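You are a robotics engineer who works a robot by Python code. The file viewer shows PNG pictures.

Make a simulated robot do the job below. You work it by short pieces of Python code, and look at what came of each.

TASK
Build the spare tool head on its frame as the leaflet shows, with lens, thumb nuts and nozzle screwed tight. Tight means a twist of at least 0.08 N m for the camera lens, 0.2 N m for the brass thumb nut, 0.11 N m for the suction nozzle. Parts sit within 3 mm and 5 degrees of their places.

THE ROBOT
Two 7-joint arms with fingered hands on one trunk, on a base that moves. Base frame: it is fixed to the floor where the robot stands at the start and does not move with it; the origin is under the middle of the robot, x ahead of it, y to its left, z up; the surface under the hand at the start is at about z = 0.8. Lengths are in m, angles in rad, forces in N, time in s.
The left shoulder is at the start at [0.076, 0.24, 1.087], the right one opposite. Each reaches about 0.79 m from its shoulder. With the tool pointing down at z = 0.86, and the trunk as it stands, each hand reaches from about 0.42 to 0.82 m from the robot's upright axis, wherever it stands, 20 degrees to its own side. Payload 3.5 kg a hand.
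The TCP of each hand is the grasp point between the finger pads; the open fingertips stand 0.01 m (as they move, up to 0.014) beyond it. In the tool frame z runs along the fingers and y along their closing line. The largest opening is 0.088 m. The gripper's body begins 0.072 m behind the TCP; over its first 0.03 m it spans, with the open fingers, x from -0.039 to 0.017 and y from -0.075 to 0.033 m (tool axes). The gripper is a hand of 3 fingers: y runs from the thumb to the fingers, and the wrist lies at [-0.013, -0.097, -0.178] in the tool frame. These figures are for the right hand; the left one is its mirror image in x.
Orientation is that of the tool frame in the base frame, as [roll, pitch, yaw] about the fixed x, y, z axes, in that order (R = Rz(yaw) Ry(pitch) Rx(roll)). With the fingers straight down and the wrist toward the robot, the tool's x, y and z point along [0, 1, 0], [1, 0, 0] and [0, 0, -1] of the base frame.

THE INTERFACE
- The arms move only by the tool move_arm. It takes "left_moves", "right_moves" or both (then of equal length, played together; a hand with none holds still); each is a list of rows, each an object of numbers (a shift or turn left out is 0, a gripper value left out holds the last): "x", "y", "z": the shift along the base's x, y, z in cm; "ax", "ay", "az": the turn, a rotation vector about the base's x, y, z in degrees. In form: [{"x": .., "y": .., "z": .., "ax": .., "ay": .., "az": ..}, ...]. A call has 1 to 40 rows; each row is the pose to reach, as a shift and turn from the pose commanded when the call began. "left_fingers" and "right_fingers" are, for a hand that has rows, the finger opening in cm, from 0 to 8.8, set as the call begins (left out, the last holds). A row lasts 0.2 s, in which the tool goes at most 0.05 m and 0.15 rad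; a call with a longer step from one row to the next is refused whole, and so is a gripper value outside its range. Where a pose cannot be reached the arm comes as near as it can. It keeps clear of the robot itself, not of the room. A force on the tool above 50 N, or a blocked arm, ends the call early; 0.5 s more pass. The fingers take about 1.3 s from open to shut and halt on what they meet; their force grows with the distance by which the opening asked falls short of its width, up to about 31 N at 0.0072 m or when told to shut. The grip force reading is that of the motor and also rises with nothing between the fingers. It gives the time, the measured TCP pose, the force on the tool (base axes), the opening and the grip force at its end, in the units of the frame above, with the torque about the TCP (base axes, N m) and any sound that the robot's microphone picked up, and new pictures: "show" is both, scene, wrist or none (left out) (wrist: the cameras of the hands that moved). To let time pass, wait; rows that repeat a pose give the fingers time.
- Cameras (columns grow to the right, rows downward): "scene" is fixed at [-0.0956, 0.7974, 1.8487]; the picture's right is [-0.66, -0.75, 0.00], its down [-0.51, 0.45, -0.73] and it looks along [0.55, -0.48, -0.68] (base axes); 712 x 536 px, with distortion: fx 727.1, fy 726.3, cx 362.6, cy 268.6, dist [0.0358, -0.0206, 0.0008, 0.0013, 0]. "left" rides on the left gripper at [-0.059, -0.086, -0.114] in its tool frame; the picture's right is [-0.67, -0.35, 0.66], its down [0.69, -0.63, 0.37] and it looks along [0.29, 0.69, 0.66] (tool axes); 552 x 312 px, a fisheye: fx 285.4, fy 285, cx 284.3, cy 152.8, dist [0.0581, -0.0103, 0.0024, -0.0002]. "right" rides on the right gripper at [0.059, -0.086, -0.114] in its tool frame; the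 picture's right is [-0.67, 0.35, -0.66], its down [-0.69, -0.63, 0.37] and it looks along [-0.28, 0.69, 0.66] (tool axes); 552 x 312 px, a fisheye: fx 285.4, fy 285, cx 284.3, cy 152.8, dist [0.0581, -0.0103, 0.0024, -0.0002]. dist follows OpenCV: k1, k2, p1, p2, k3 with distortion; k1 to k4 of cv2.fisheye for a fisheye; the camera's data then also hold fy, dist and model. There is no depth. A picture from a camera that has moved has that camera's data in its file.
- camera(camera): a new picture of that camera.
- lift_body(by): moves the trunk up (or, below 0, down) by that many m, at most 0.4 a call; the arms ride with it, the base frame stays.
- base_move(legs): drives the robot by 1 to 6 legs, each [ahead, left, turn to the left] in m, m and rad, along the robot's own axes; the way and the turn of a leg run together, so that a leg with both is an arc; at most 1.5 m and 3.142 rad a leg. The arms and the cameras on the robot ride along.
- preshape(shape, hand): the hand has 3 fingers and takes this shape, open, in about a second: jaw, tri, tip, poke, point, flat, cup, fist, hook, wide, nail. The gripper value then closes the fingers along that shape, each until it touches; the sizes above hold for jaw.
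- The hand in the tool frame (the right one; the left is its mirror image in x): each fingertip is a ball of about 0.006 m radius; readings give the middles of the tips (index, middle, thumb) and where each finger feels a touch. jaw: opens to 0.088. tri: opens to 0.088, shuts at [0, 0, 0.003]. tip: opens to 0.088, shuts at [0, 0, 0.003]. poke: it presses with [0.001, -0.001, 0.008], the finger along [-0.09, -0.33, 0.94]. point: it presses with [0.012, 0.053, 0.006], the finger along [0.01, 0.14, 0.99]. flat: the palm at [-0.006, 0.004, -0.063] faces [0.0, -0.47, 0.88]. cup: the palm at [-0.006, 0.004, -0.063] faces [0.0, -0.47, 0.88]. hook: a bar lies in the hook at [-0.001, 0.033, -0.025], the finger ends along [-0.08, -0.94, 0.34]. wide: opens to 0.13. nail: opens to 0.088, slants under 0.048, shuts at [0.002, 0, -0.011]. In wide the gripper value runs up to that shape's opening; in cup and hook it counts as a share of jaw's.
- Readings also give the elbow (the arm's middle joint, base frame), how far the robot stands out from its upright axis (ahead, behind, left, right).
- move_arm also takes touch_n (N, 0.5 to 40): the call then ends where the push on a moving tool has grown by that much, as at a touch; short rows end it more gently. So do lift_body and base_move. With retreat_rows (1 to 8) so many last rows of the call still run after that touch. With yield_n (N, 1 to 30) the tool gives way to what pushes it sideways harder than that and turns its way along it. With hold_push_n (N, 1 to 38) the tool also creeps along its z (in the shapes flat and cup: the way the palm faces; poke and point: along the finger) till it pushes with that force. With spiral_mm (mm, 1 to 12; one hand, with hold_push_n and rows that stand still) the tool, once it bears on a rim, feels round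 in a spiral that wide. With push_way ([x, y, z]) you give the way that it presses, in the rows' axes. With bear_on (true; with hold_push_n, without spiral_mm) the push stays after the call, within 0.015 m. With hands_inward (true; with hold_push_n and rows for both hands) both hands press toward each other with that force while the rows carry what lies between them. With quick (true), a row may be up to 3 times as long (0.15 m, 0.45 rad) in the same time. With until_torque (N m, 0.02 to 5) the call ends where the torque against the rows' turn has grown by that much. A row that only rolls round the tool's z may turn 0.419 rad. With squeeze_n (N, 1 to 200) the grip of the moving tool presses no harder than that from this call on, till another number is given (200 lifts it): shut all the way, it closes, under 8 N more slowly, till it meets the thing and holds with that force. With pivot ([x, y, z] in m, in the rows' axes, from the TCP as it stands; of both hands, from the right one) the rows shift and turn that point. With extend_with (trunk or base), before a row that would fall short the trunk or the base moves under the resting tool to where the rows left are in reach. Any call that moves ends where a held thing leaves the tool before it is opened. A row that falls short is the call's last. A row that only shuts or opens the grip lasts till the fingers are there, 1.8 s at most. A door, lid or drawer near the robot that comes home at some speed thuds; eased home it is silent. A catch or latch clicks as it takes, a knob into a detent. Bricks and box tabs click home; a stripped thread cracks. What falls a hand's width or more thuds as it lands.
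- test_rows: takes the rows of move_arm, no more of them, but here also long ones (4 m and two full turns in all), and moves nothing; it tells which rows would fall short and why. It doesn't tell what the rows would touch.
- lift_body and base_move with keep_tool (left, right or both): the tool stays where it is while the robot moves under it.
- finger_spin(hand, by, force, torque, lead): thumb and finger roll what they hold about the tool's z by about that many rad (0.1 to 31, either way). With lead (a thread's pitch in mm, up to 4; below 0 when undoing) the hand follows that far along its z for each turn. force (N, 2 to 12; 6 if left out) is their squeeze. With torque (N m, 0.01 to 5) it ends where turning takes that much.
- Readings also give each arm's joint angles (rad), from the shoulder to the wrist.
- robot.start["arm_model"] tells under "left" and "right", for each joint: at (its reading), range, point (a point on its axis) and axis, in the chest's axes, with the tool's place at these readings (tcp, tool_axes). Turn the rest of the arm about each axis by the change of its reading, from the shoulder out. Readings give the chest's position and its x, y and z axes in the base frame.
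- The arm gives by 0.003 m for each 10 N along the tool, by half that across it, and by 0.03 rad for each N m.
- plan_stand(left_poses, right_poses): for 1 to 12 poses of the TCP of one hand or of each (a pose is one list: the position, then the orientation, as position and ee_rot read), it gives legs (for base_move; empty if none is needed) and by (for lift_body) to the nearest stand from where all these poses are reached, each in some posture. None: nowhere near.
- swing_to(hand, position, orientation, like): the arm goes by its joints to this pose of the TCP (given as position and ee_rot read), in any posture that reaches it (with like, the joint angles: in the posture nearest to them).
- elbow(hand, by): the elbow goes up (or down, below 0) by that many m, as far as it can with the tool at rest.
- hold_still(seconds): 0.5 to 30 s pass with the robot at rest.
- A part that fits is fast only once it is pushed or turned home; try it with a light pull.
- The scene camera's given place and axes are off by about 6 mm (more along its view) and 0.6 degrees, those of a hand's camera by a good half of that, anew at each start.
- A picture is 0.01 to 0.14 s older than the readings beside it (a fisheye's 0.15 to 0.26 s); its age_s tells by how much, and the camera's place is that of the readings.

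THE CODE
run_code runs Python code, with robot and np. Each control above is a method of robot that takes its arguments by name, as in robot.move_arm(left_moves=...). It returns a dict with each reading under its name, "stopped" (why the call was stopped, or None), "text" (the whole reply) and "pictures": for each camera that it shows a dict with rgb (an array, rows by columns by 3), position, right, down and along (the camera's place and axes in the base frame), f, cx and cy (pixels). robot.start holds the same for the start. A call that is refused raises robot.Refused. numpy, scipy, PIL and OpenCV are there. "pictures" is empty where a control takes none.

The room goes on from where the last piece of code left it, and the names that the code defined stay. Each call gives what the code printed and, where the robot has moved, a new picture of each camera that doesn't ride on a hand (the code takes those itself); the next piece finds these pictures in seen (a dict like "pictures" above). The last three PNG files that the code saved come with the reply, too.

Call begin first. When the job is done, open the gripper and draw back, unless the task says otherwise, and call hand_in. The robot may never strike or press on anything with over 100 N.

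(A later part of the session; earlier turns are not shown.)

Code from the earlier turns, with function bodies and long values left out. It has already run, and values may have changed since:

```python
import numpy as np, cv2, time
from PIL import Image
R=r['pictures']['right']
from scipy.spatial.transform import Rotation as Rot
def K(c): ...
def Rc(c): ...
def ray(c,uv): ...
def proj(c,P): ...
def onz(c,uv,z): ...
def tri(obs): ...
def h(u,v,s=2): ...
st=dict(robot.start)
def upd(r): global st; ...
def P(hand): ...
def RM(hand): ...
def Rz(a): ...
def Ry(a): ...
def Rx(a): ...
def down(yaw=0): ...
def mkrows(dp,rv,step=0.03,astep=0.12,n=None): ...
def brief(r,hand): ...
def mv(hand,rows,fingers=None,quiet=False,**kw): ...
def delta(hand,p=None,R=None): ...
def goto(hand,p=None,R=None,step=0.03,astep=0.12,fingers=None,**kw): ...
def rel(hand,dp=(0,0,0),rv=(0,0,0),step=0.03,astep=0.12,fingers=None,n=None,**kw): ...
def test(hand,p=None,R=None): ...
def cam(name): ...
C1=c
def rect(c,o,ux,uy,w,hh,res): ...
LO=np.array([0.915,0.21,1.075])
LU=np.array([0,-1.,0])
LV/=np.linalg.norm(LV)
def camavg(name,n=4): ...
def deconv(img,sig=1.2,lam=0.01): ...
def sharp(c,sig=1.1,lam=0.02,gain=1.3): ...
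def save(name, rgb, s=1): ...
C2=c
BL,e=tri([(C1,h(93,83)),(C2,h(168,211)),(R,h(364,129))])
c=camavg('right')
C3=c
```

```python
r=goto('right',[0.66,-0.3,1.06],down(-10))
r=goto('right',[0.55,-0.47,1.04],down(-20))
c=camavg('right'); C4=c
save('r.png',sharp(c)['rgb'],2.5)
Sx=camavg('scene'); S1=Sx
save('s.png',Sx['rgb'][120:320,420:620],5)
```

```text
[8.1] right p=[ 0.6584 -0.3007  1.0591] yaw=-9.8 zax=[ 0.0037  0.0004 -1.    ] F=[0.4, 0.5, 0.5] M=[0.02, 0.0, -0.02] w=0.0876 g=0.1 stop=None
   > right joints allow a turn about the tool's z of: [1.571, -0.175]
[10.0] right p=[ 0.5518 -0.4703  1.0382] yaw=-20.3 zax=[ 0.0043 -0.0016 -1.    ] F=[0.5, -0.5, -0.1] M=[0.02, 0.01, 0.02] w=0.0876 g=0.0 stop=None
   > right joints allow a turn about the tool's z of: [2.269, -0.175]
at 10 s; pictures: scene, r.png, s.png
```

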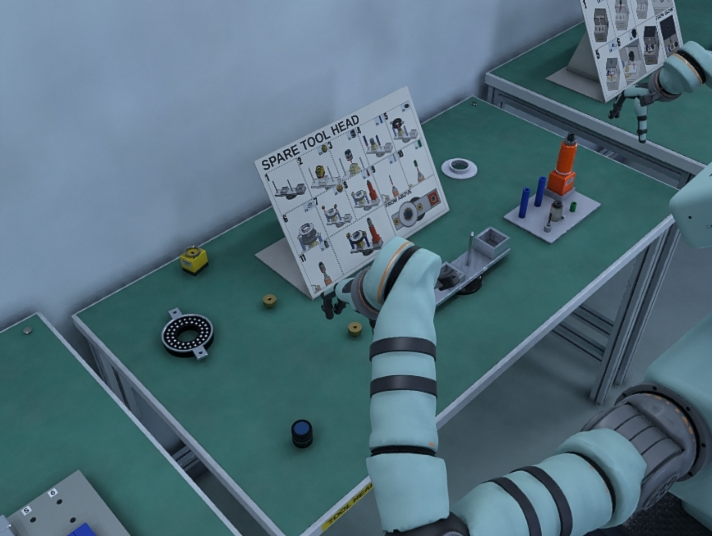

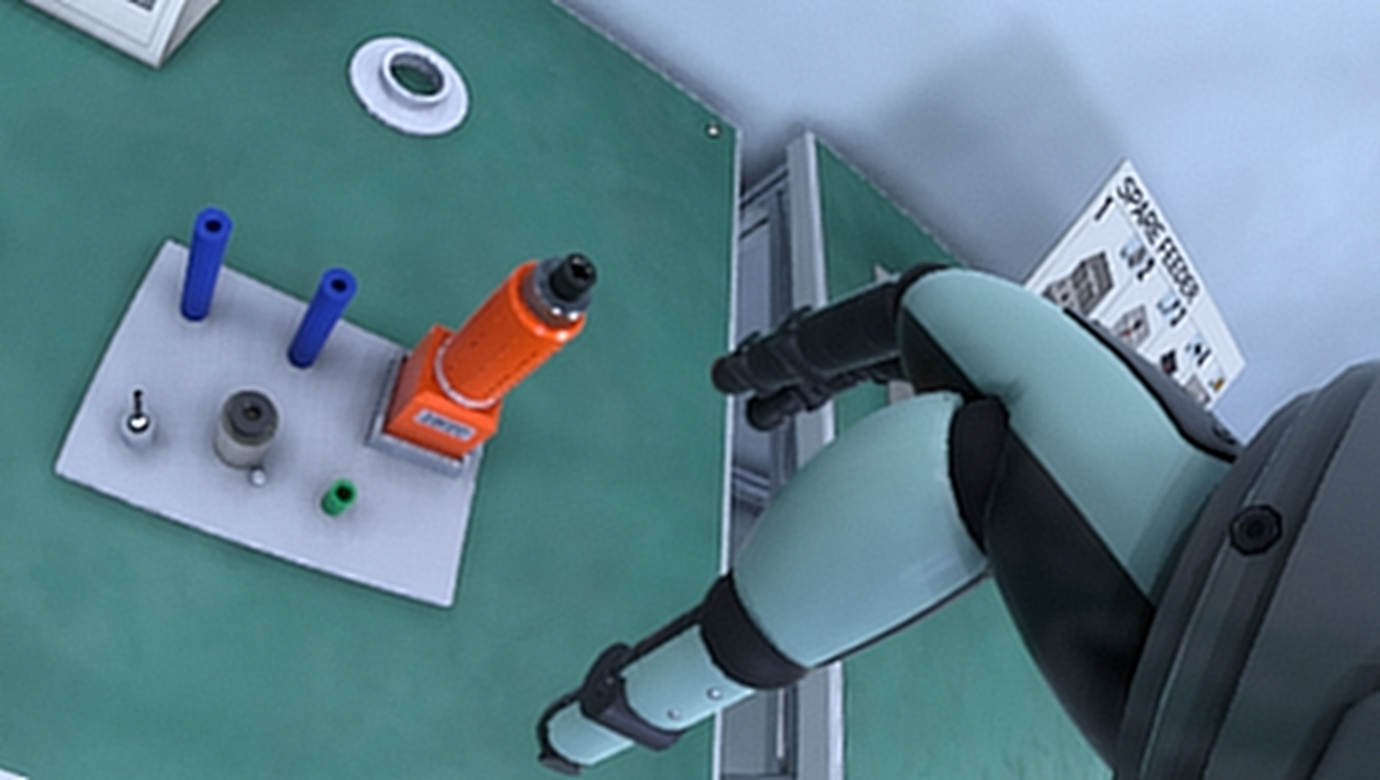

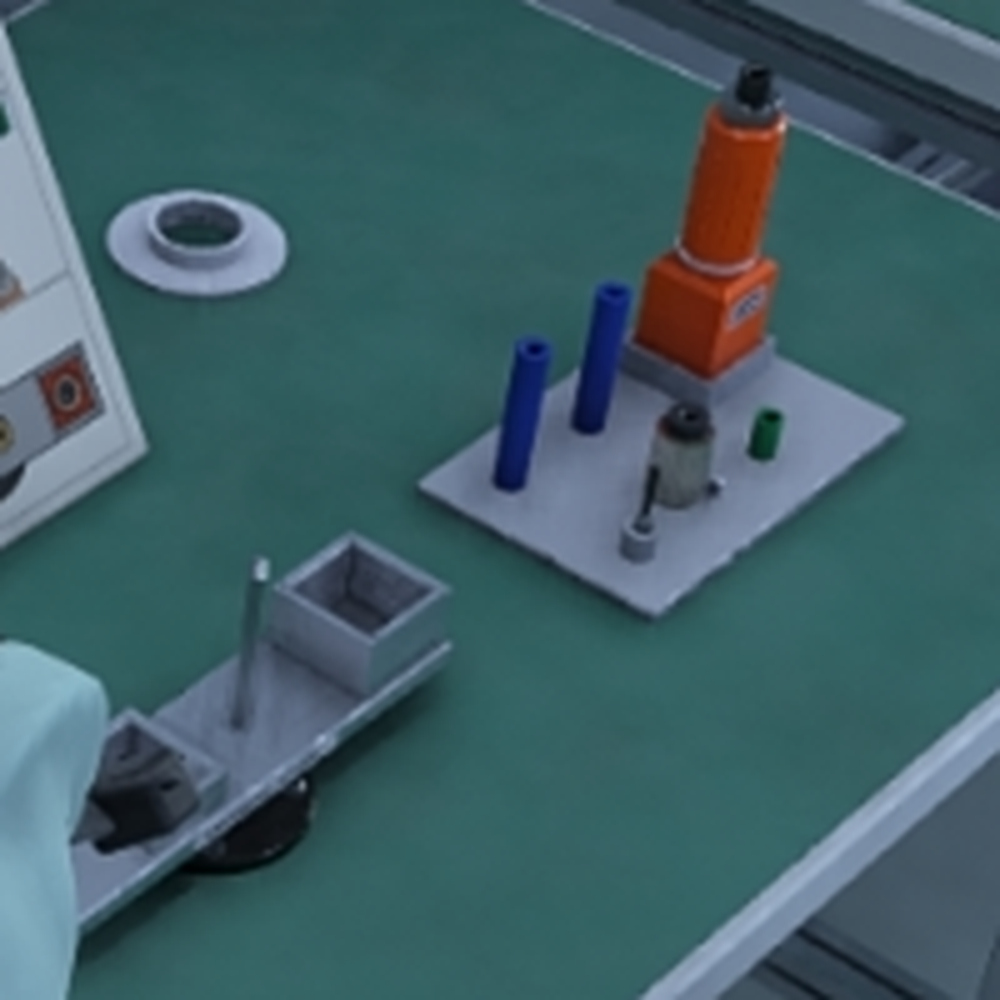

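```python
AM=robot.start['arm_model']
def chest(): return np.array(st['chest position']),np.array(st['chest axes']).T
def fk(hand,q,ch=None,pts=False):
    m=AM[hand]; Rr=np.eye(3); t=np.zeros(3); O=[];A=[]
    for i in range(7):
        a=np.array(m['axis'][i]); a/=np.linalg.norm(a); p=np.array(m['point'][i])
        O.append(Rr@p+t);A.append(Rr@a)
        Ri=Rot.from_rotvec(a*(q[i]-m['at'][i])).as_matrix()
        t=Rr@(p-Ri@p)+t; Rr=Rr@Ri
    cp,cR=ch if ch is not None else chest()
    p=cp+cR@(Rr@np.array(m['tcp'])+t); Rt=cR@Rr@np.array(m['tool_axes']).T
    if pts: return p,Rt,np.array(O)@cR.T+cp,np.array(A)@cR.T
    return p,Rt
for hd in('left','right'):
    print(fk(hd,st[hd+'_joint angles'])[0],P(hd),st[hd+'_joint angles'])
def ik(hand,p,Rt,q0,ch=None,it=60,center=0.0):
    rg=np.array(AM[hand]['range']); q=np.array(q0,float); mid=rg.mean(1); hw=(rg[:,1]-rg[:,0])/2
    for i in range(it):
        pp,RR,O,A=fk(hand,q,ch,True)
        e=np.r_[p-pp,0.3*Rot.from_matrix(Rt@RR.T).as_rotvec()]
        J=np.r_[np.cross(A,pp-O).T,0.3*A.T]
        Ji=J.T@np.linalg.inv(J@J.T+1e-4*np.eye(6))
        dq=Ji@e
        if center and i<it-10:
            u=(q-mid)/hw; dq+=(np.eye(7)-Ji@J)@(-center*u**5)
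        s=np.abs(dq).max()
        if s>0.3: dq*=0.3/s
        q=np.clip(q+dq,rg[:,0]+0.02,rg[:,1]-0.02)
        if not center and np.linalg.norm(e)<1e-4: break
    return q,np.linalg.norm(e),np.min(np.minimum(q-rg[:,0],rg[:,1]-q))
rng=np.random.default_rng(0)
def sols(hand,p,Rt,n=20,ch=None):
    rg=np.array(AM[hand]['range']); out=[]
    for i in range(n):
        q,e,m=ik(hand,np.array(p),Rt,rng.uniform(rg[:,0],rg[:,1]),ch,center=0.3)
        if e<2e-3 and not any(np.abs(q-o[0]).max()<0.4 for o in out):
            out.append((q,m,fk(hand,q,ch,True)[2][3]))
    return sorted(out,key=lambda o:-o[1])
print(st['chest position'],st['chest axes'],st['trunk travel left (down, up)'],st['stands out'])
for hd,p in (('right',[0.6,-0.1,0.95]),('left',[0.6,-0.03,0.92])):
    for yaw in (-60,-30,0,30,60,90):
        for o in sols(hd,p,down(yaw),10)[:3]: print(hd,yaw,o[0].round(2),round(o[1],2),o[2].round(2))
```

```text
[0.4215 0.3642 1.1166] [0.4248 0.3651 1.1129] [0.262, 1.768, 0.578, 2.065, 2.22, -1.805, 1.223]
[ 0.5491 -0.4711  1.0411] [ 0.5518 -0.4703  1.0382] [2.21, 1.751, -1.943, 1.691, -2.011, 1.227, -2.702]
[0.0342, -0.0002, 1.0957] [[0.9784, 0.0002, -0.2066], [-0.0001, 1.0, 0.0004], [0.2066, -0.0004, 0.9784]] [-0.175, 0.28] [0.611, 0.23, 0.599, 0.575]
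right -60 [ 2.19  0.55 -1.99  1.34 -2.06  1.78 -1.52] 0.58 [ 0.37 -0.23  1.23]
right -30 [ 1.9   0.77 -1.54  1.6   1.74 -1.83  2.37] 0.63 [ 0.38 -0.31  1.17]
right -30 [ 2.19  0.72 -1.95  1.6  -2.16  1.46 -1.68] 0.61 [ 0.36 -0.28  1.24]
right -30 [ 1.16 -0.26  0.16  1.57  0.22 -2.42  1.39] 0.14 [ 0.31 -0.11  0.93]
right 0 [ 1.51  0.83 -1.02  1.71  1.47 -1.78  1.71] 0.8 [ 0.37 -0.36  1.08]
right 0 [ 2.08  0.91 -1.83  1.72 -2.2   1.16 -2.04] 0.66 [ 0.35 -0.34  1.22]
right 30 [ 1.31  0.79 -0.72  1.66  1.53 -1.62  0.94] 0.85 [ 0.35 -0.37  1.03]
right 30 [ 1.72  1.01 -1.37  1.68  1.63 -1.11  0.94] 0.84 [ 0.35 -0.39  1.15]
right 30 [ 1.16 -0.21  0.4   1.65  2.14  2.42  1.75] 0.2 [ 0.32 -0.13  0.93]
right 60 [ 1.48  0.91 -0.98  1.48  1.97 -1.3   0.15] 0.89 [ 0.36 -0.39  1.08]
right 60 [ 2.13  0.94 -2.04  1.48 -0.84  0.65  2.41] 0.52 [ 0.35 -0.35  1.23]
right 60 [ 1.46  0.9  -0.95  1.48 -1.93  1.32  2.56] 0.44 [ 0.36 -0.38  1.08]
right 90 [ 1.58  0.82 -1.09  1.17 -1.58  1.52  1.75] 1.14 [ 0.37 -0.35  1.1 ]
right 90 [ 1.36  0.6  -0.51  1.16  2.16 -1.95 -0.25] 0.7 [ 0.37 -0.32  1.03]
left -60 [ 1.35  0.39 -0.64  1.31  1.56 -1.58  0.34] 0.79 [0.38 0.26 1.  ]
left -60 [ 2.24  0.52 -2.26  1.31 -0.38  0.46  2.38] 0.31 [0.37 0.22 1.24]
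left -60 [ 1.49  0.54 -0.93  1.31 -2.19  1.33  2.71] 0.29 [0.39 0.28 1.05]
left -30 [ 1.37  0.41 -0.76  1.46  1.29 -1.67  1.05] 0.82 [0.38 0.26 1.01]
left -30 [ 2.07  0.62 -1.86  1.47 -1.9   0.78 -2.39] 0.61 [0.38 0.26 1.2 ]
left -30 [ 1.15 -0.3   0.14  1.44  2.35  2.05  2.26] 0.1 [0.3  0.1  0.93]
left 0 [ 1.59  0.45 -1.1   1.44  1.36 -1.81  1.83] 0.85 [0.39 0.25 1.07]
left 0 [ 2.12  0.5  -1.89  1.44 -2.12  1.15 -1.9 ] 0.68 [0.38 0.22 1.21]
left 0 [ 1.23  0.05 -0.42  1.42  0.88 -2.19  1.51] 0.45 [0.35 0.17 0.95]
left 30 [ 2.16  0.32 -1.93  1.23 -2.06  1.5  -1.67] 0.63 [0.37 0.16 1.21]
left 30 [ 1.47  0.15 -0.77  1.22  2.54  2.46 -2.66] 0.33 [0.38 0.17 1.01]
left 60 [ 2.13  0.1  -1.98  0.83 -2.    1.88 -1.64] 0.5 [0.36 0.11 1.17]
left 60 [ 2.05  0.13 -1.79  0.83  2.21 -2.01  2.78] 0.22 [0.37 0.12 1.16]
at 10 s; pictures: none, as the robot has not moved
```

```python
VR=[C2,C3,C4]
poses=[((0.50,-0.30,1.06),down(0)),
((0.58,-0.15,1.03),down(-30)),
((0.66,-0.02,1.02),down(-60)),
((0.70,0.06,1.03),down(-45)),
((0.66,-0.02,1.06),Ry(-20)@down(-25)),
((0.62,-0.12,1.06),Rx(20)@down(-15)),
((0.66,-0.15,1.03),Rx(-20)@down(-15)),
((0.62,-0.2,1.05),Ry(-25)@down(10)),
((0.64,-0.25,1.02),down(20)),
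((0.52,-0.1,1.02),Ry(15)@down(-10)),
((0.50,-0.15,1.02),down(-10))]
for p,Rt in poses:
    r=goto('right',p,Rt,quiet=True)
    r=upd(robot.hold_still(seconds=0.5))
    print(P('right'),np.degrees(np.linalg.norm(delta('right',p,Rt)[1])).round(1),st['right_joint angles'])
    VR.append(camavg('right',3))
def sheet(V,cols=3,s=1.0):
    ims=[np.asarray(sharp(v)['rgb']) for v in V]
    while len(ims)%cols: ims.append(np.zeros_like(ims[0]))
    return np.vstack([np.hstack(ims[i:i+cols]) for i in range(0,len(ims),cols)])
save('sheet.png',sheet(VR[3:]))
```

```text
[ 0.4997 -0.2984  1.0594] 0.3 [2.32, 1.698, -1.85, 2.103, -2.011, 1.311, -2.592]
[ 0.58   -0.149   1.0345] 0.4 [2.302, 0.977, -1.869, 1.744, -2.152, 1.602, -1.892]
[ 0.6609 -0.0234  1.0172] 0.4 [2.176, 0.14, -1.995, 0.494, -2.028, 1.99, -2.068]
[ 0.6633 -0.0192  1.0189] 14.1 [2.166, 0.101, -2.0, 0.417, -2.026, 1.993, -2.121]
[ 0.6591 -0.0201  1.0599] 0.4 [2.332, 0.56, -1.92, 1.401, -2.316, 1.452, -1.646]
[ 0.6219 -0.1189  1.0595] 0.4 [2.162, 1.073, -1.707, 1.607, -1.887, 1.176, -2.026]
[ 0.6588 -0.1488  1.0293] 0.2 [2.3, 0.691, -2.044, 1.337, -2.11, 1.484, -2.327]
[ 0.6201 -0.2015  1.049 ] 0.1 [2.222, 1.335, -1.943, 1.984, -2.587, 0.888, -1.953]
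[ 0.6362 -0.2447  1.024 ] 2.0 [2.197, 1.264, -1.977, 1.559, -1.532, 0.829, -3.002]
[ 0.5201 -0.103   1.0206] 0.4 [2.456, 0.925, -2.035, 1.792, -1.681, 1.309, -2.154]
[ 0.5012 -0.1497  1.0194] 0.1 [2.557, 1.124, -2.142, 2.143, -2.056, 1.218, -1.792]
at 34 s; pictures: scene, sheet.png
```

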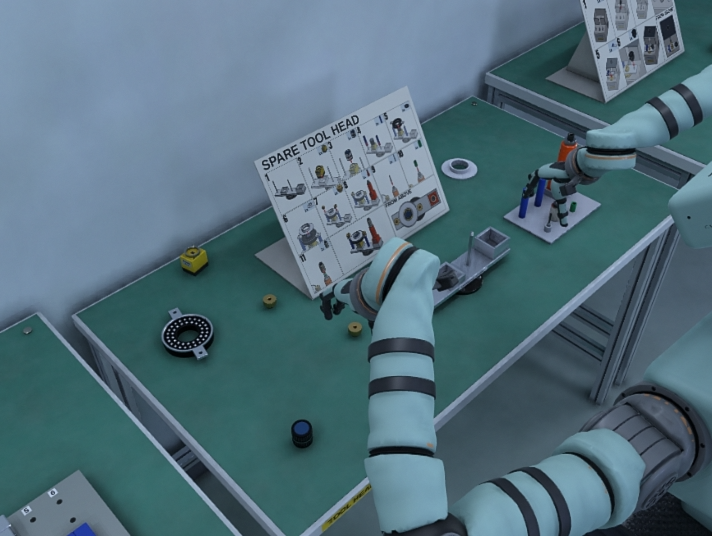

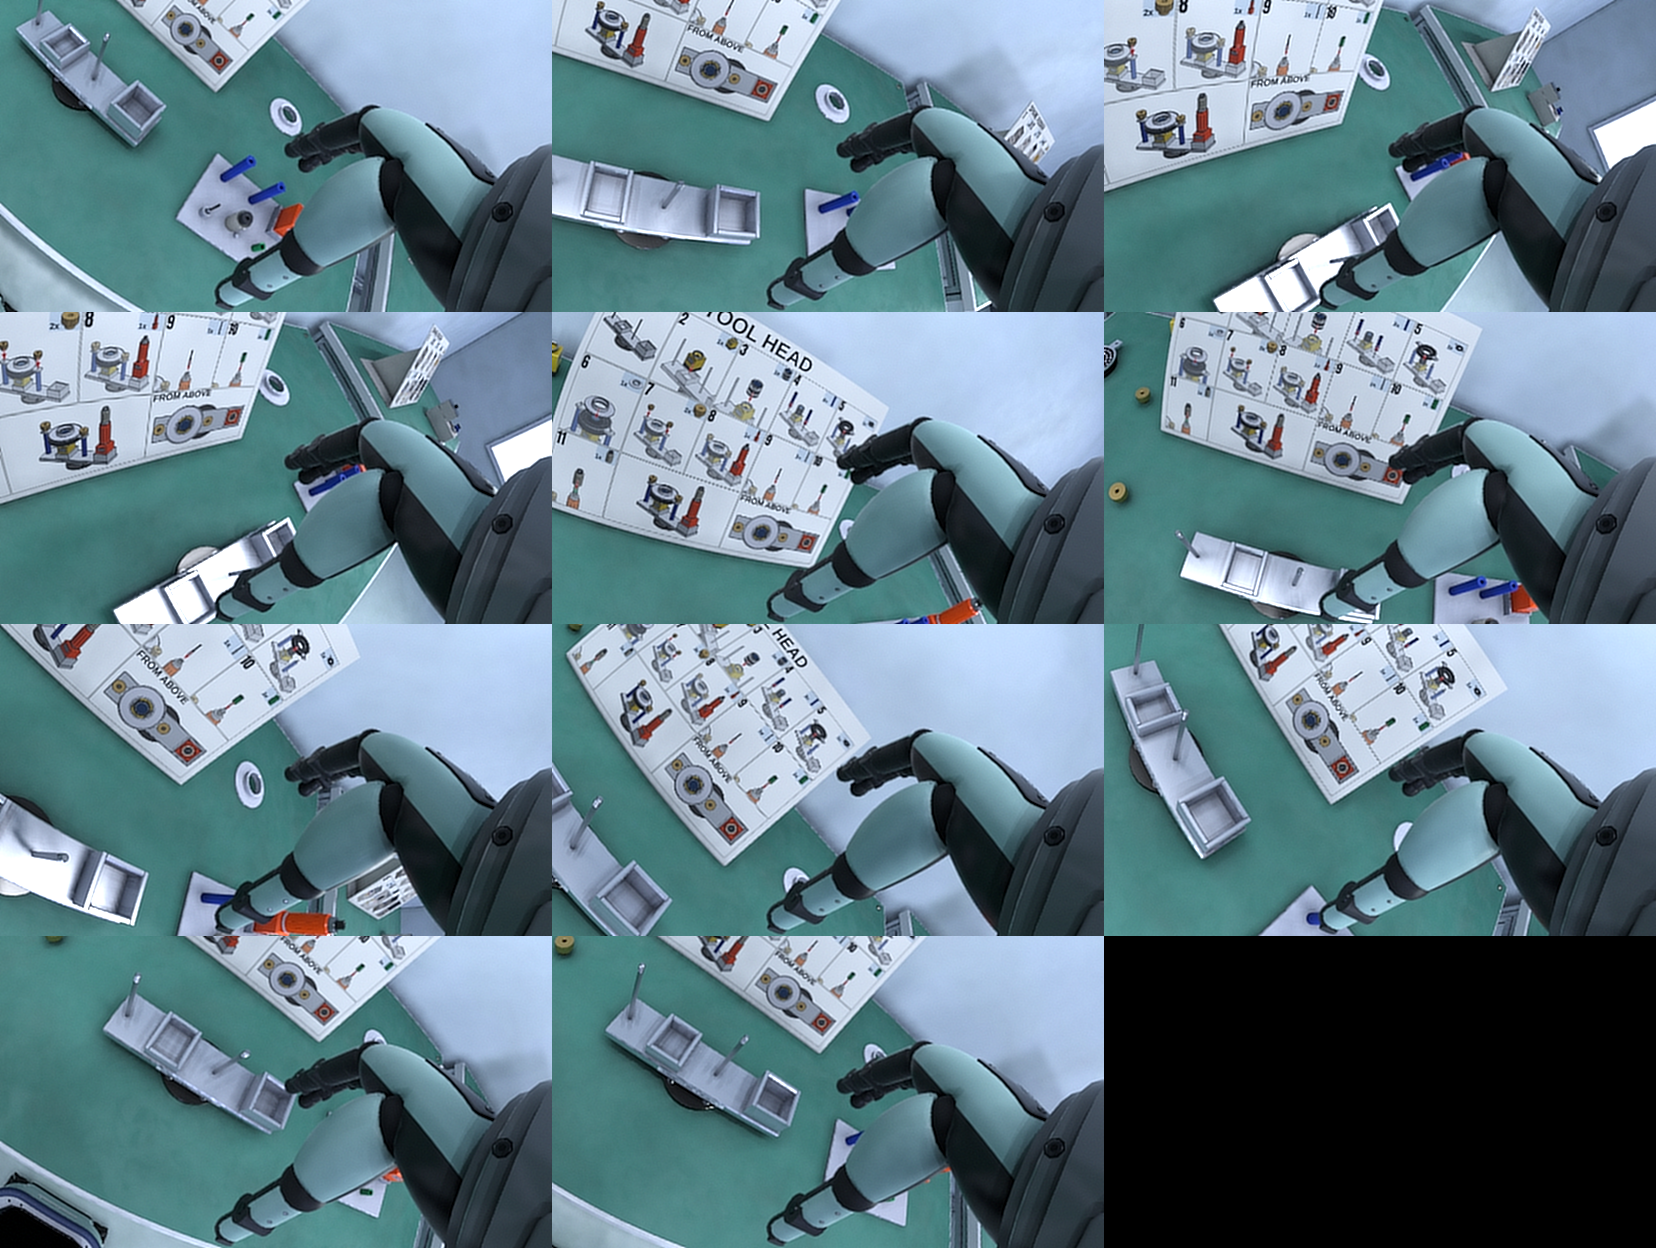

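```python
goto('right',(0.45,-0.38,1.08),down(-20))
VL=[]
poses=[((0.52,0.25,1.06),down(0)),
((0.58,0.12,1.03),down(20)),
((0.66,0.2,1.03),down(0)),
((0.66,0.25,1.03),down(-30)),
((0.64,0.1,1.06),Ry(-20)@down(10)),
((0.62,0.12,1.06),Rx(-20)@down(10)),
((0.66,0.15,1.03),Rx(20)@down(10)),
((0.62,0.2,1.05),Ry(-25)@down(-10)),
((0.52,0.05,1.02),Ry(15)@down(0)),
((0.50,0.0,1.02),down(-10)),
((0.62,0.3,1.02),down(40)),
((0.68,0.45,1.0),down(20)),
((0.50,0.5,1.0),down(10))]
for p,Rt in poses:
    r=goto('left',p,Rt,quiet=True)
    r=upd(robot.hold_still(seconds=0.5))
    print(P('left'),np.degrees(np.linalg.norm(delta('left',p,Rt)[1])).round(1),st['left_joint angles'])
    VL.append(camavg('left',3))
save('sheet.png',sheet(VL))
S2=camavg('scene',6)
```

```text
[37.3] right p=[ 0.4507 -0.3776  1.0786] yaw=-20.1 zax=[-0.0012 -0.0017 -1.    ] F=[0.0, -0.3, 0.5] M=[-0.02, 0.0, 0.01] w=0.0877 g=0.0 stop=None
   > right joints allow a turn about the tool's z of: [5.585, -0.349]
[0.5207 0.2487 1.0594] 0.2 [-0.293, 2.466, 0.66, 1.916, 2.039, -0.962, 1.199]
[0.5476 0.187  1.0452] 10.6 [-0.969, 2.555, 1.489, 1.789, 1.848, -1.499, 1.709]
[0.5501 0.1881 1.0444] 9.5 [-0.997, 2.555, 1.513, 1.784, 1.834, -1.499, 1.705]
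[0.6086 0.2213 1.0391] 19.4 [-1.131, 2.553, 1.567, 1.496, 1.902, -1.199, 0.949]
[0.6086 0.2213 1.039 ] 28.5 [-1.131, 2.553, 1.567, 1.496, 1.902, -1.199, 0.949]
[0.6071 0.2197 1.0401] 28.0 [-1.127, 2.552, 1.564, 1.503, 1.902, -1.194, 0.967]
[0.6072 0.2197 1.0402] 28.6 [-1.127, 2.552, 1.564, 1.503, 1.902, -1.194, 0.967]
[0.6185 0.2006 1.0503] 0.3 [-0.948, 2.48, 1.269, 1.824, 1.134, -0.853, 1.513]
[0.5941 0.1652 1.0444] 31.8 [-1.166, 2.555, 1.62, 1.808, 1.388, -1.187, 1.473]
[0.5938 0.1645 1.0432] 16.1 [-1.164, 2.555, 1.62, 1.813, 1.388, -1.19, 1.48]
[0.6044 0.235  1.0329] 25.0 [-1.145, 2.555, 1.564, 1.674, 1.581, -1.445, 1.742]
[0.6654 0.4047 1.0073] 2.1 [-1.133, 2.552, 1.262, 1.086, 1.915, -1.061, 0.997]
[0.4977 0.4998 1.0018] 0.2 [-0.817, 1.902, 1.011, 1.684, 1.892, -1.07, 0.754]
at 60 s; pictures: scene, sheet.png
```

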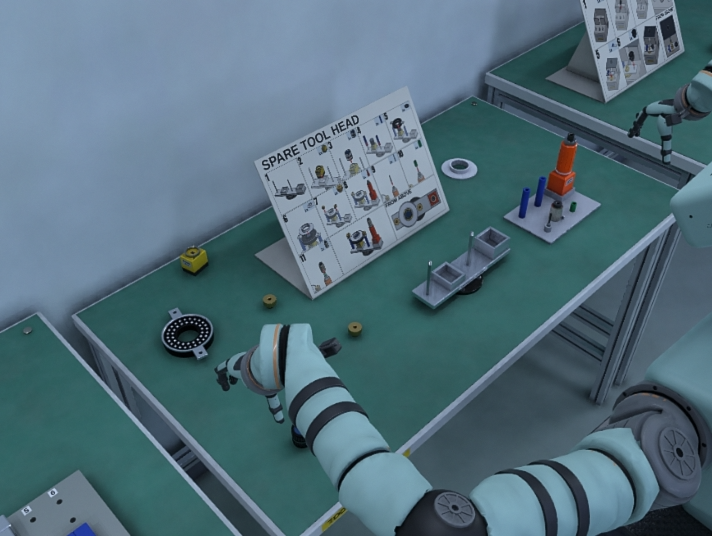

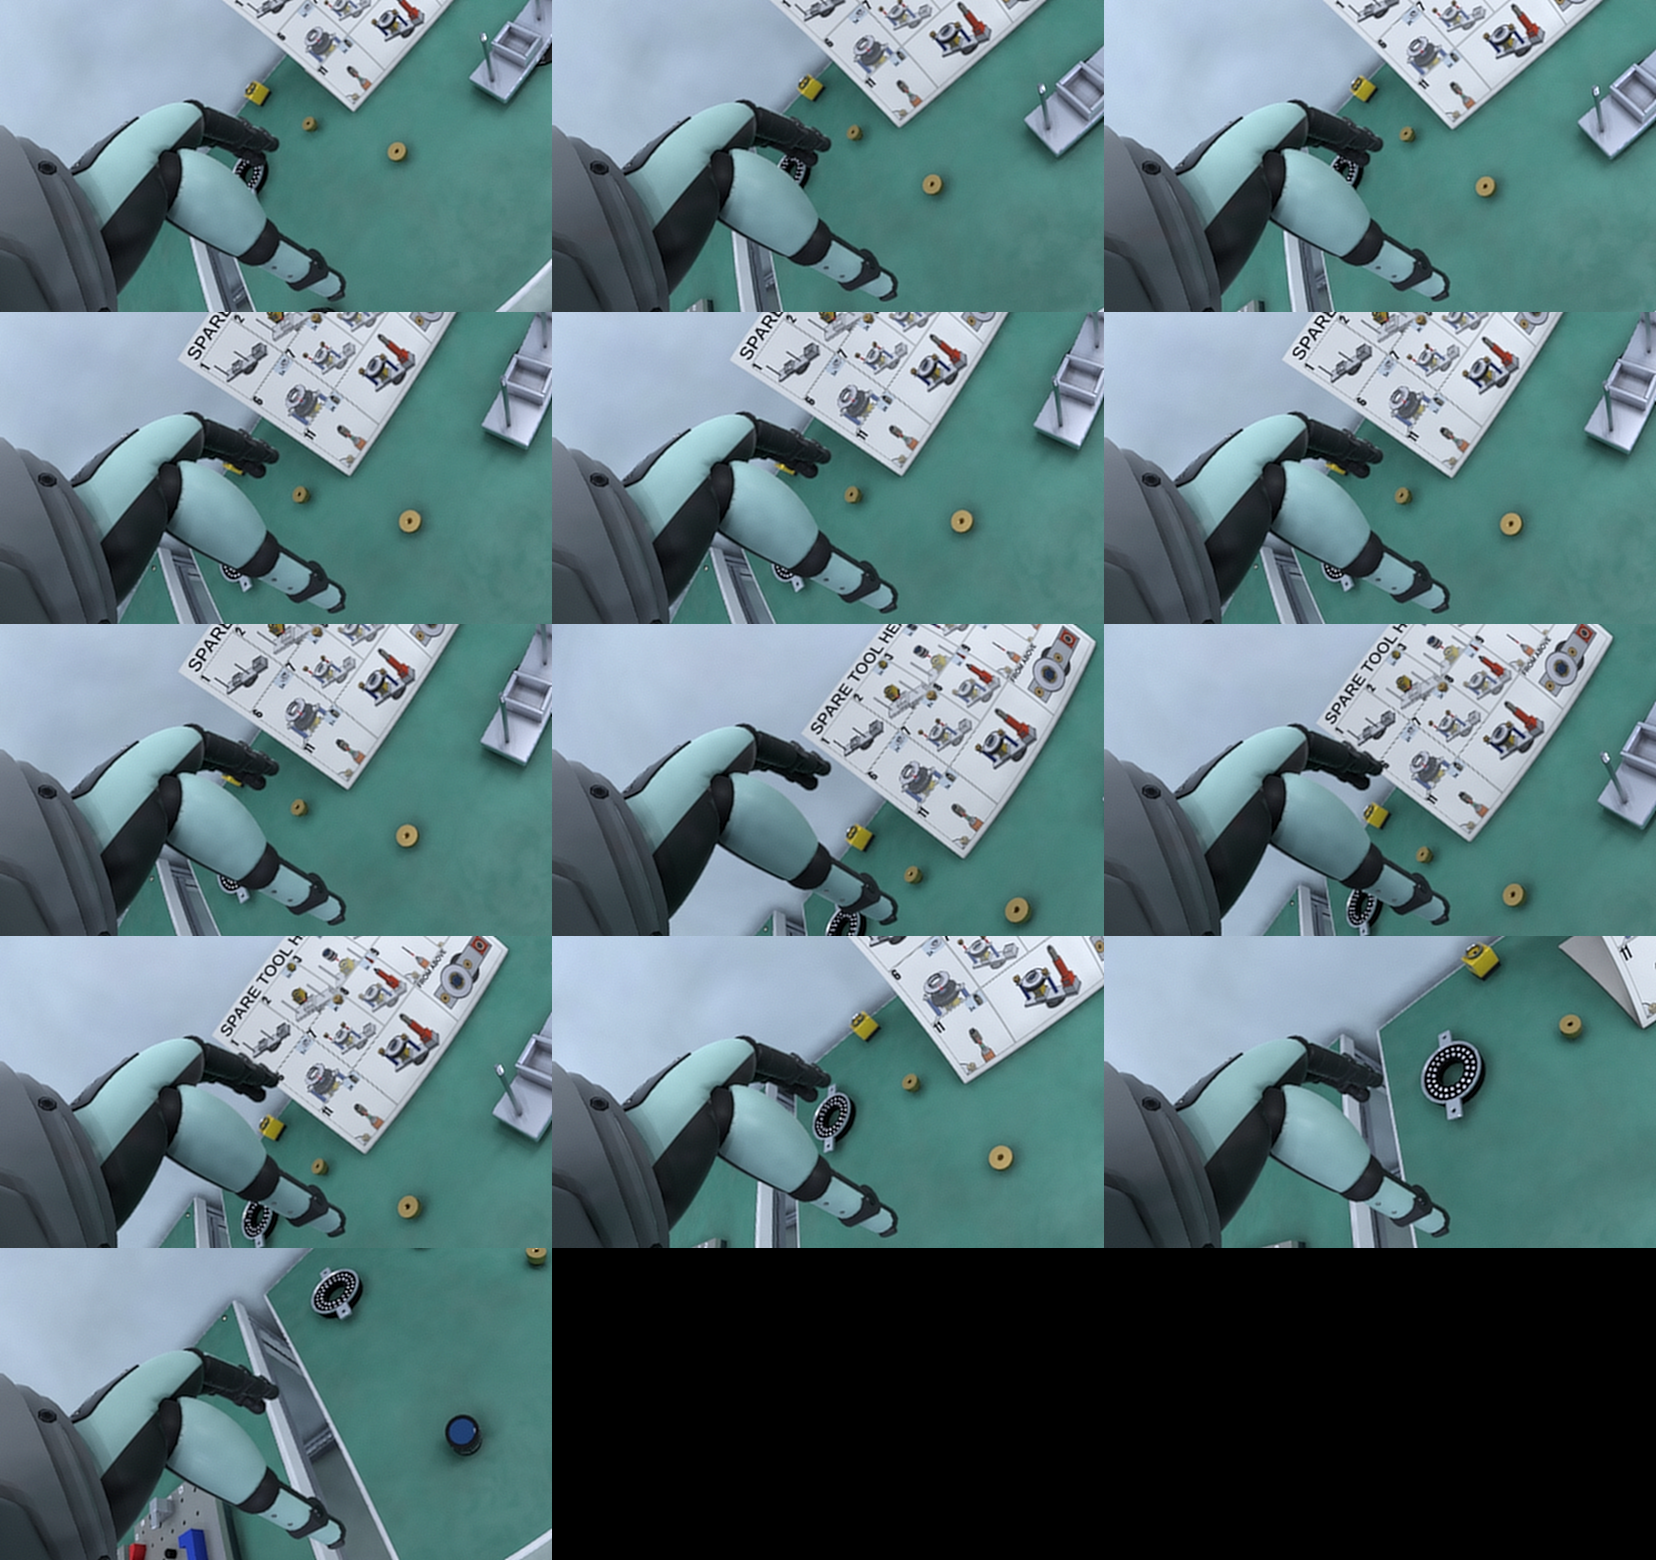

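```python
goto('left',(0.48,0.40,1.12),down(0))
print(st['left_joint angles'],st['left_elbow'])
for o in sols('left',[0.52,0.33,1.12],down(0),30): print(o[0].round(2),round(o[1],2),o[2].round(2))
print()
for o in sols('right',[0.52,-0.33,1.12],down(0),30): print(o[0].round(2),round(o[1],2),o[2].round(2))
```

```text
[62.1] left p=[0.4801 0.403  1.1163] yaw=0.1 zax=[ 0.0016  0.006  -1.    ] F=[-0.1, 0.1, -0.1] M=[0.04, 0.0, 0.01] w=0.0878 g=0.1 stop=None
   > left joints allow a turn about the tool's z of: [0.873, -1.745]
[-0.588, 1.965, 1.189, 1.773, 2.145, -1.482, 0.902] [0.1247, 0.5104, 1.2129]
[ 1.86  1.67 -1.2   1.88  2.05 -1.58  1.16] 0.64 [0.2  0.5  1.21]
[-0.41  2.23  0.91  1.73  2.17 -1.28  0.97] 0.34 [0.17 0.47 1.26]
[ 2.27 -0.13  1.68  1.88  1.13  2.01  1.23] 0.27 [0.34 0.08 1.22]
[ 2.26 -0.13  1.67  1.88 -0.66 -2.03 -0.57] 0.27 [0.34 0.08 1.21]
[-0.26  2.27  0.72  1.73 -1.59  1.2  -2.88] 0.12 [0.16 0.46 1.28]
[ 2.05  1.68 -1.43  1.88 -1.97  1.52 -2.89] 0.11 [0.19 0.49 1.23]

[ 1.88  1.66 -1.22  1.88  2.05 -1.59  1.17] 0.63 [ 0.2  -0.5   1.21]
[-0.39  2.24  0.88  1.73  2.18 -1.27  0.97] 0.32 [ 0.17 -0.47  1.27]
[ 2.26 -0.14  1.67  1.88  1.13  2.02  1.23] 0.26 [ 0.34 -0.08  1.21]
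[ 2.18 -0.14  1.57  1.89 -0.54 -2.15 -0.47] 0.26 [ 0.35 -0.09  1.19]
[-0.27  2.28  0.72  1.73 -1.59  1.2  -2.87] 0.13 [ 0.16 -0.46  1.28]
[ 2.09  1.68 -1.46  1.88 -1.97  1.51 -2.88] 0.12 [ 0.19 -0.5   1.23]
at 62 s; pictures: scene
```

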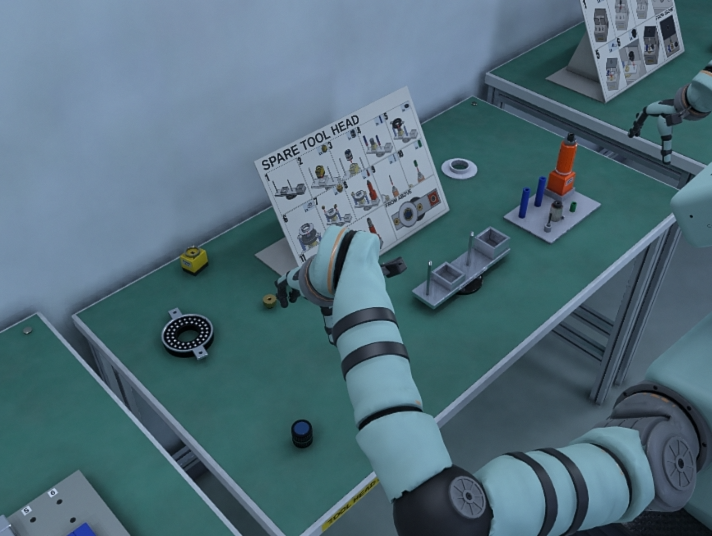

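```python
def eul(Rt): return [float(x) for x in Rot.from_matrix(Rt).as_euler('xyz')]
def swing(hand,p,Rt,like):
    try:
        r=upd(robot.swing_to(hand=hand,position=[float(x) for x in p],orientation=eul(Rt),like=[float(x) for x in like]))
        brief(r,hand); print(st[hand+'_joint angles'],st[hand+'_elbow']); return r
    except robot.Refused as e: print('REFUSED',e)
swing('left',[0.50,0.36,1.14],down(0),[1.86,1.67,-1.2,1.88,2.05,-1.58,1.16])
```

```text
[65.7] left p=[0.5007 0.3591 1.1407] yaw=-0.0 zax=[-0.0016  0.001  -1.    ] F=[0.4, -0.4, 0.8] M=[0.01, 0.0, 0.03] w=0.0878 g=0.1 stop=None
[1.881, 1.758, -1.136, 1.861, 2.161, -1.669, 1.1] [0.1745, 0.5072, 1.2102]
at 66 s; pictures: scene
```

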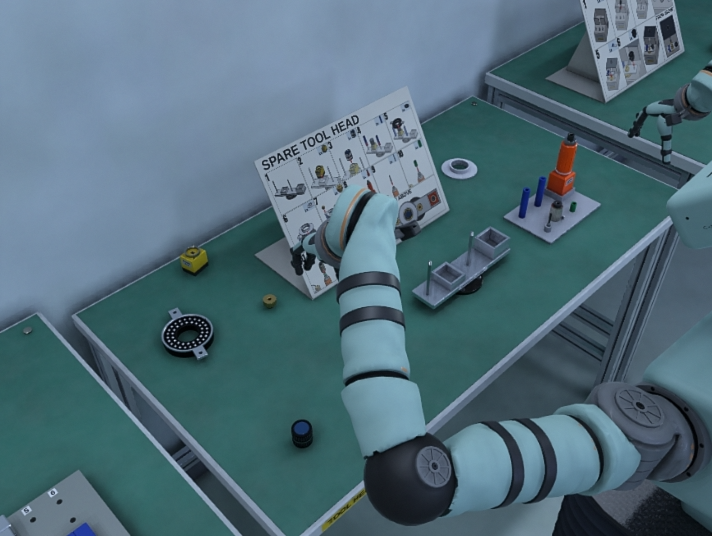

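```python
VL=[VL[i] for i in (0,1,3,7,8,10,11,12)]
poses=[((0.58,0.12,1.03),down(10)),
((0.66,0.2,1.03),down(0)),
((0.66,0.25,1.03),down(-30)),
((0.64,0.1,1.06),Ry(-20)@down(5)),
((0.62,0.12,1.06),Rx(-20)@down(0)),
((0.66,0.15,1.03),Rx(20)@down(0)),
((0.64,0.2,1.03),down(-55)),
((0.52,0.05,1.02),Ry(15)@down(-10)),
((0.50,0.0,1.02),down(-20)),
((0.56,-0.03,1.0),down(-45)),
((0.62,0.25,1.02),down(35))]
for p,Rt in poses:
    r=goto('left',p,Rt,quiet=True)
    r=upd(robot.hold_still(seconds=0.5))
    print(P('left'),np.degrees(np.linalg.norm(delta('left',p,Rt)[1])).round(1),st['left_joint angles'])
    VL.append(camavg('left',3))
save('sheet.png',sheet(VL[8:]))
```

```text
[0.5794 0.1208 1.0288] 0.2 [1.923, 1.012, -1.342, 1.791, 1.78, -1.766, 1.946]
[0.66   0.2012 1.0298] 0.3 [1.758, 1.065, -1.197, 1.466, 1.709, -1.518, 1.29]
[0.6598 0.2483 1.0296] 0.2 [1.597, 1.131, -0.988, 1.306, 1.984, -1.4, 0.414]
[0.6381 0.0973 1.0604] 0.3 [1.82, 0.946, -1.236, 1.77, 1.316, -1.648, 1.888]
[0.6228 0.1234 1.0596] 0.1 [1.703, 1.084, -1.059, 1.634, 1.758, -1.389, 1.504]
[0.6589 0.1477 1.0308] 0.4 [1.895, 0.806, -1.333, 1.365, 1.662, -1.836, 1.431]
[0.6398 0.2013 1.0304] 0.4 [1.562, 1.03, -0.873, 1.244, 2.203, -1.539, 0.037]
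[0.5193 0.0519 1.0175] 0.4 [1.936, 0.915, -1.314, 1.751, 2.051, -1.674, 1.634]
[ 0.4996 -0.0006  1.0213] 0.5 [1.943, 0.853, -1.29, 1.957, 1.721, -1.585, 1.737]
[ 0.5599 -0.0307  1.003 ] 0.2 [1.763, 0.728, -1.143, 1.613, 1.74, -1.354, 0.915]
[0.6183 0.2503 1.0198] 0.5 [1.904, 1.148, -1.454, 1.627, 1.796, -1.817, 2.086]
at 92 s; pictures: scene, sheet.png
```

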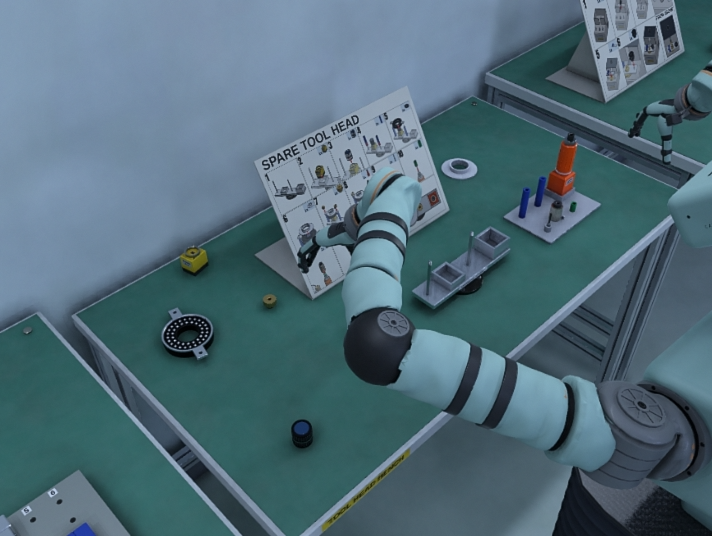

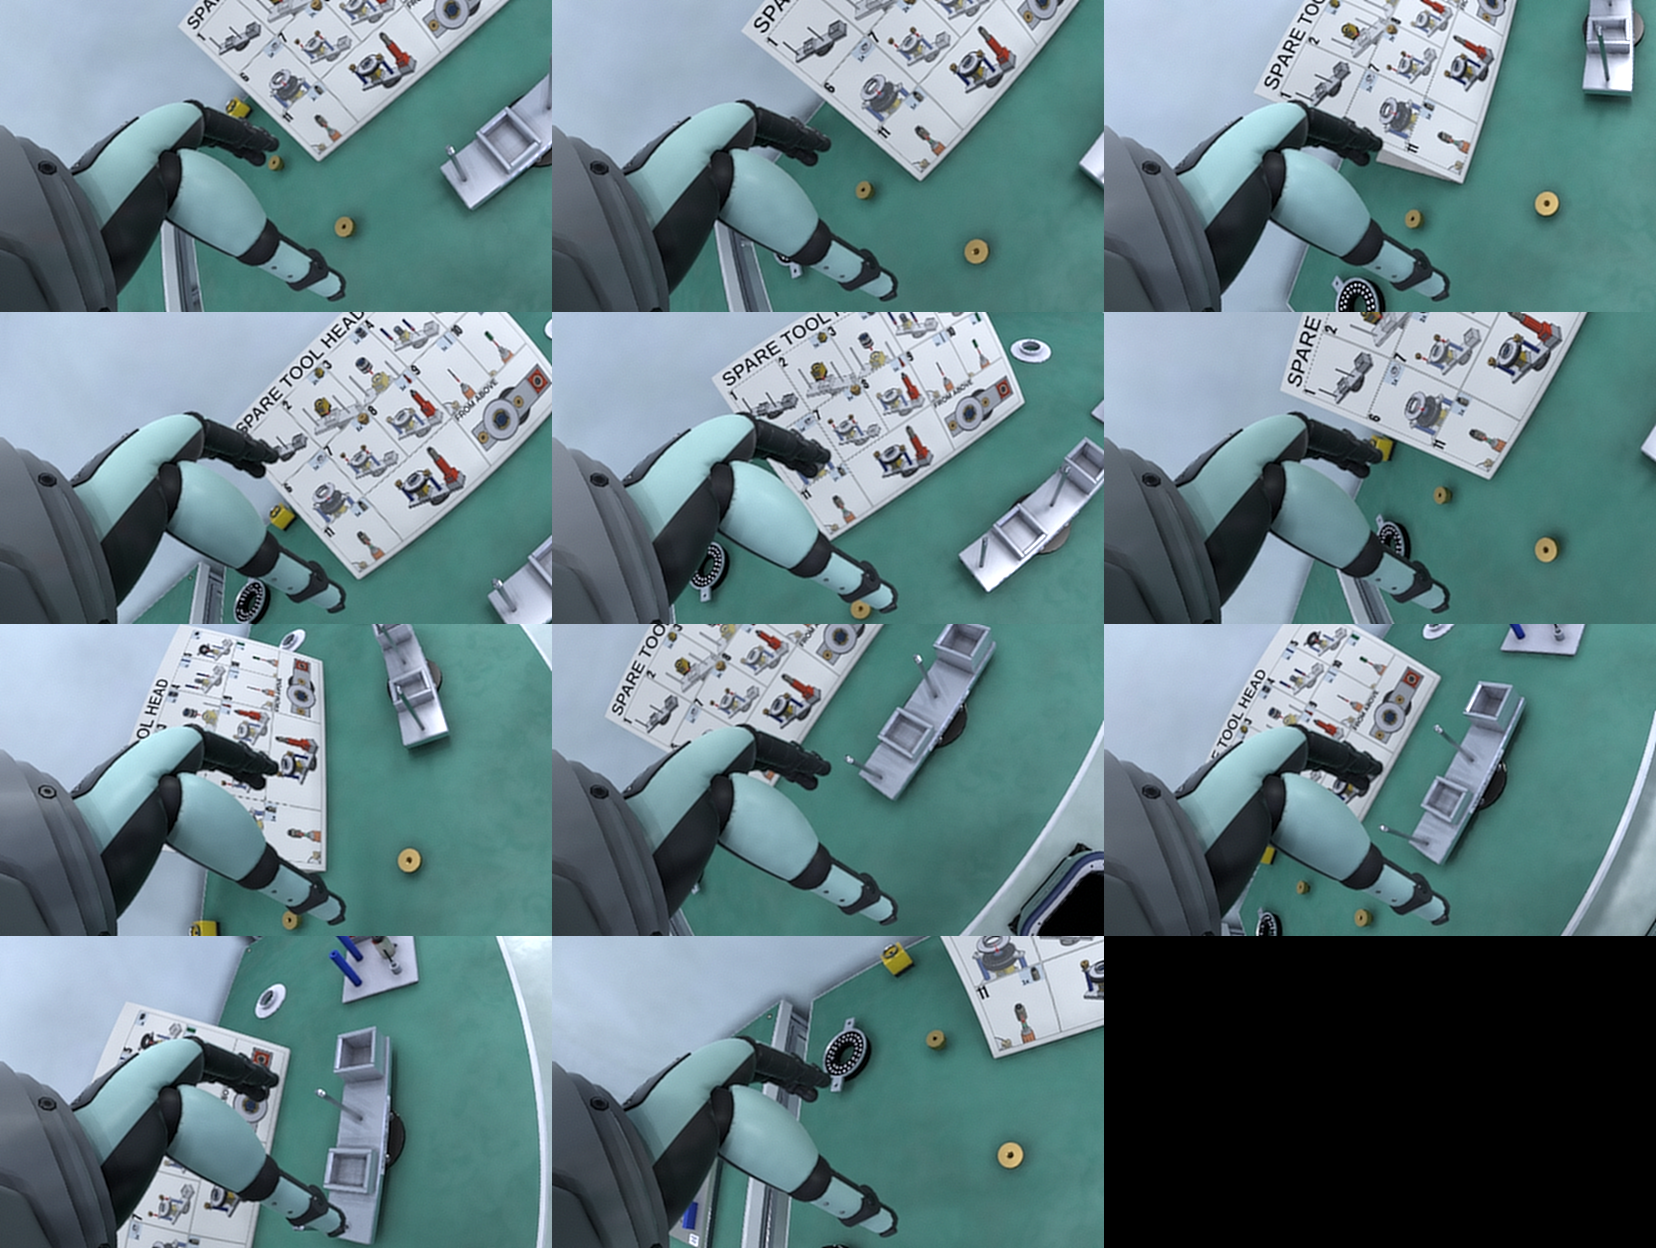

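```python
import pickle
from scipy.optimize import least_squares
pts=np.array([(0.7641,0.1934,0.8005),(0.8003,-0.1815,0.8525),(0.8595,-0.0545,0.9565),(0.9303,-0.2117,1.0601)])
m=pts.mean(0); n=np.linalg.svd(pts-m)[2][2]; n*=-np.sign(n[0])
LU=np.cross([0,0,1.],n); LU/=np.linalg.norm(LU); LU*=-np.sign(LU[1]); LV=np.cross(LU,n); LV*=-np.sign(LV[2])
LO=pts[0]-n*np.dot(pts[0]-m,n)-LV*0.31-LU*0.01
print(n,LU,LV,LO)
RES=0.0005
def handmask(hand):
    mk=np.ones((312,552),np.uint8)
    if hand=='right': poly=[(278,145),(330,115),(365,98),(430,115),(490,160),(552,135),(552,312),(208,312),(210,280),(278,232),(285,200),(295,175)]
    else: poly=[(285,145),(255,112),(195,92),(140,115),(70,160),(0,120),(0,312),(352,312),(352,275),(285,220),(270,190),(280,170)]
    cv2.fillPoly(mk,[np.array(poly,np.int32)],0); mk[:3]=0;mk[-3:]=0;mk[:,:3]=0;mk[:,-3:]=0
    return mk
for v in VR: v['hand']='right'
for v in VL: v['hand']='left'
S2['hand']='scene'
def rectg(v):
    g=dict(v); g['rgb']=sharp(v,1.0,0.05)['rgb'].mean(2) if v['hand']!='scene' else v['rgb'].mean(2)
    im=rect(g,LO,LU,LV,0.43,0.32,RES)
    g['rgb']=handmask(v['hand']).astype(np.float32) if v['hand']!='scene' else np.ones((536,712),np.float32)
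    mk=rect(g,LO,LU,LV,0.43,0.32,RES)>0.99
    return cv2.GaussianBlur(im.astype(np.float32),(0,0),1.5),mk
VA=VR+VL+[S2]
RG=[rectg(v) for v in VA]
ref,refm=RG[7]
save('ref.png',np.hstack([ref,RG[len(VR)+11][0]]))
fm=cv2.erode(refm.astype(np.uint8),np.ones((50,50))); fm[:50]=0; fm[590:]=0; fm[:,:45]=0; fm[:,790:]=0
F=cv2.goodFeaturesToTrack(ref,120,0.03,32,mask=fm,blockSize=15).reshape(-1,2).astype(int)
print(len(F))
HW=22;SR=30
obs=[]
for vi,(im,mk) in enumerate(RG):
    cur=[]
    for fi,(x,y) in enumerate(F):
        T=ref[y-HW:y+HW+1,x-HW:x+HW+1]
        x0=max(0,x-HW-SR);y0=max(0,y-HW-SR)
        W=im[y0:y+HW+SR+1,x0:x+HW+SR+1]
        sc=cv2.matchTemplate(W,T,cv2.TM_CCOEFF_NORMED); _,mx,_,(j,i)=cv2.minMaxLoc(sc)
        if mx<0.88 or i in(0,sc.shape[0]-1) or j in(0,sc.shape[1]-1): continue
        if not mk[y0+i:y0+i+2*HW+1,x0+j:x0+j+2*HW+1].all(): continue
        dx=(sc[i,j-1]-sc[i,j+1])/(2*(sc[i,j-1]-2*sc[i,j]+sc[i,j+1])); dy=(sc[i-1,j]-sc[i+1,j])/(2*(sc[i-1,j]-2*sc[i,j]+sc[i+1,j]))
        xx=x0+j+HW+dx; yy=y0+i+HW+dy
        cur.append((vi,fi,*proj(VA[vi],LO+xx*RES*LU+yy*RES*LV),xx-x,yy-y))
    if len(cur)>=3:
        cur=np.array(cur); md=np.median(cur[:,4:],0); cur=cur[np.linalg.norm(cur[:,4:]-md,axis=1)<10]; obs+=list(cur)
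        print(vi,VA[vi]['hand'],len(cur),md*RES*1000)
obs=np.array(obs)
```

```text
[-0.8514 -0.0119  0.5244] [ 0.014  -0.9999  0.    ] [-0.5244 -0.0073 -0.8514] [0.9257 0.2057 1.065 ]
118
0 right 69 [2.7907 0.5997]
1 right 47 [ 7.0652 -1.1571]
3 right 17 [12.4967  3.3982]
4 right 36 [4.4422 0.0958]
5 right 55 [-1.713  -1.7069]
6 right 56 [-2.2849 -2.2395]
7 right 118 [0.0002 0.0004]
8 right 90 [3.0991 1.1654]
9 right 33 [4.397  0.2543]
10 right 92 [ 8.1726 -0.6492]
11 right 47 [11.2448 -0.0173]
12 right 23 [6.7204 2.4368]
13 right 29 [6.3312 4.5385]
14 left 22 [-2.9332 -7.3716]
15 left 26 [-2.5977 -6.9166]
16 left 45 [-3.788  -6.9533]
17 left 94 [-3.9437 -7.3953]
18 left 88 [-2.6072 -7.5142]
19 left 26 [-3.7273 -5.9638]
22 left 49 [-1.1969 -5.9725]
23 left 43 [-3.9556 -6.761 ]
24 left 59 [-3.4132 -8.3942]
25 left 108 [-1.531  -7.0057]
26 left 88 [-3.1479 -7.9008]
27 left 35 [-1.7124 -6.8884]
28 left 67 [-2.528  -6.5364]
29 left 52 [-0.4061 -5.4025]
30 left 49 [ 4.1045 -3.6554]
32 left 10 [-5.5394 -6.1817]
33 scene 110 [ 8.0174 11.2868]
at 92 s; pictures: ref.png
```

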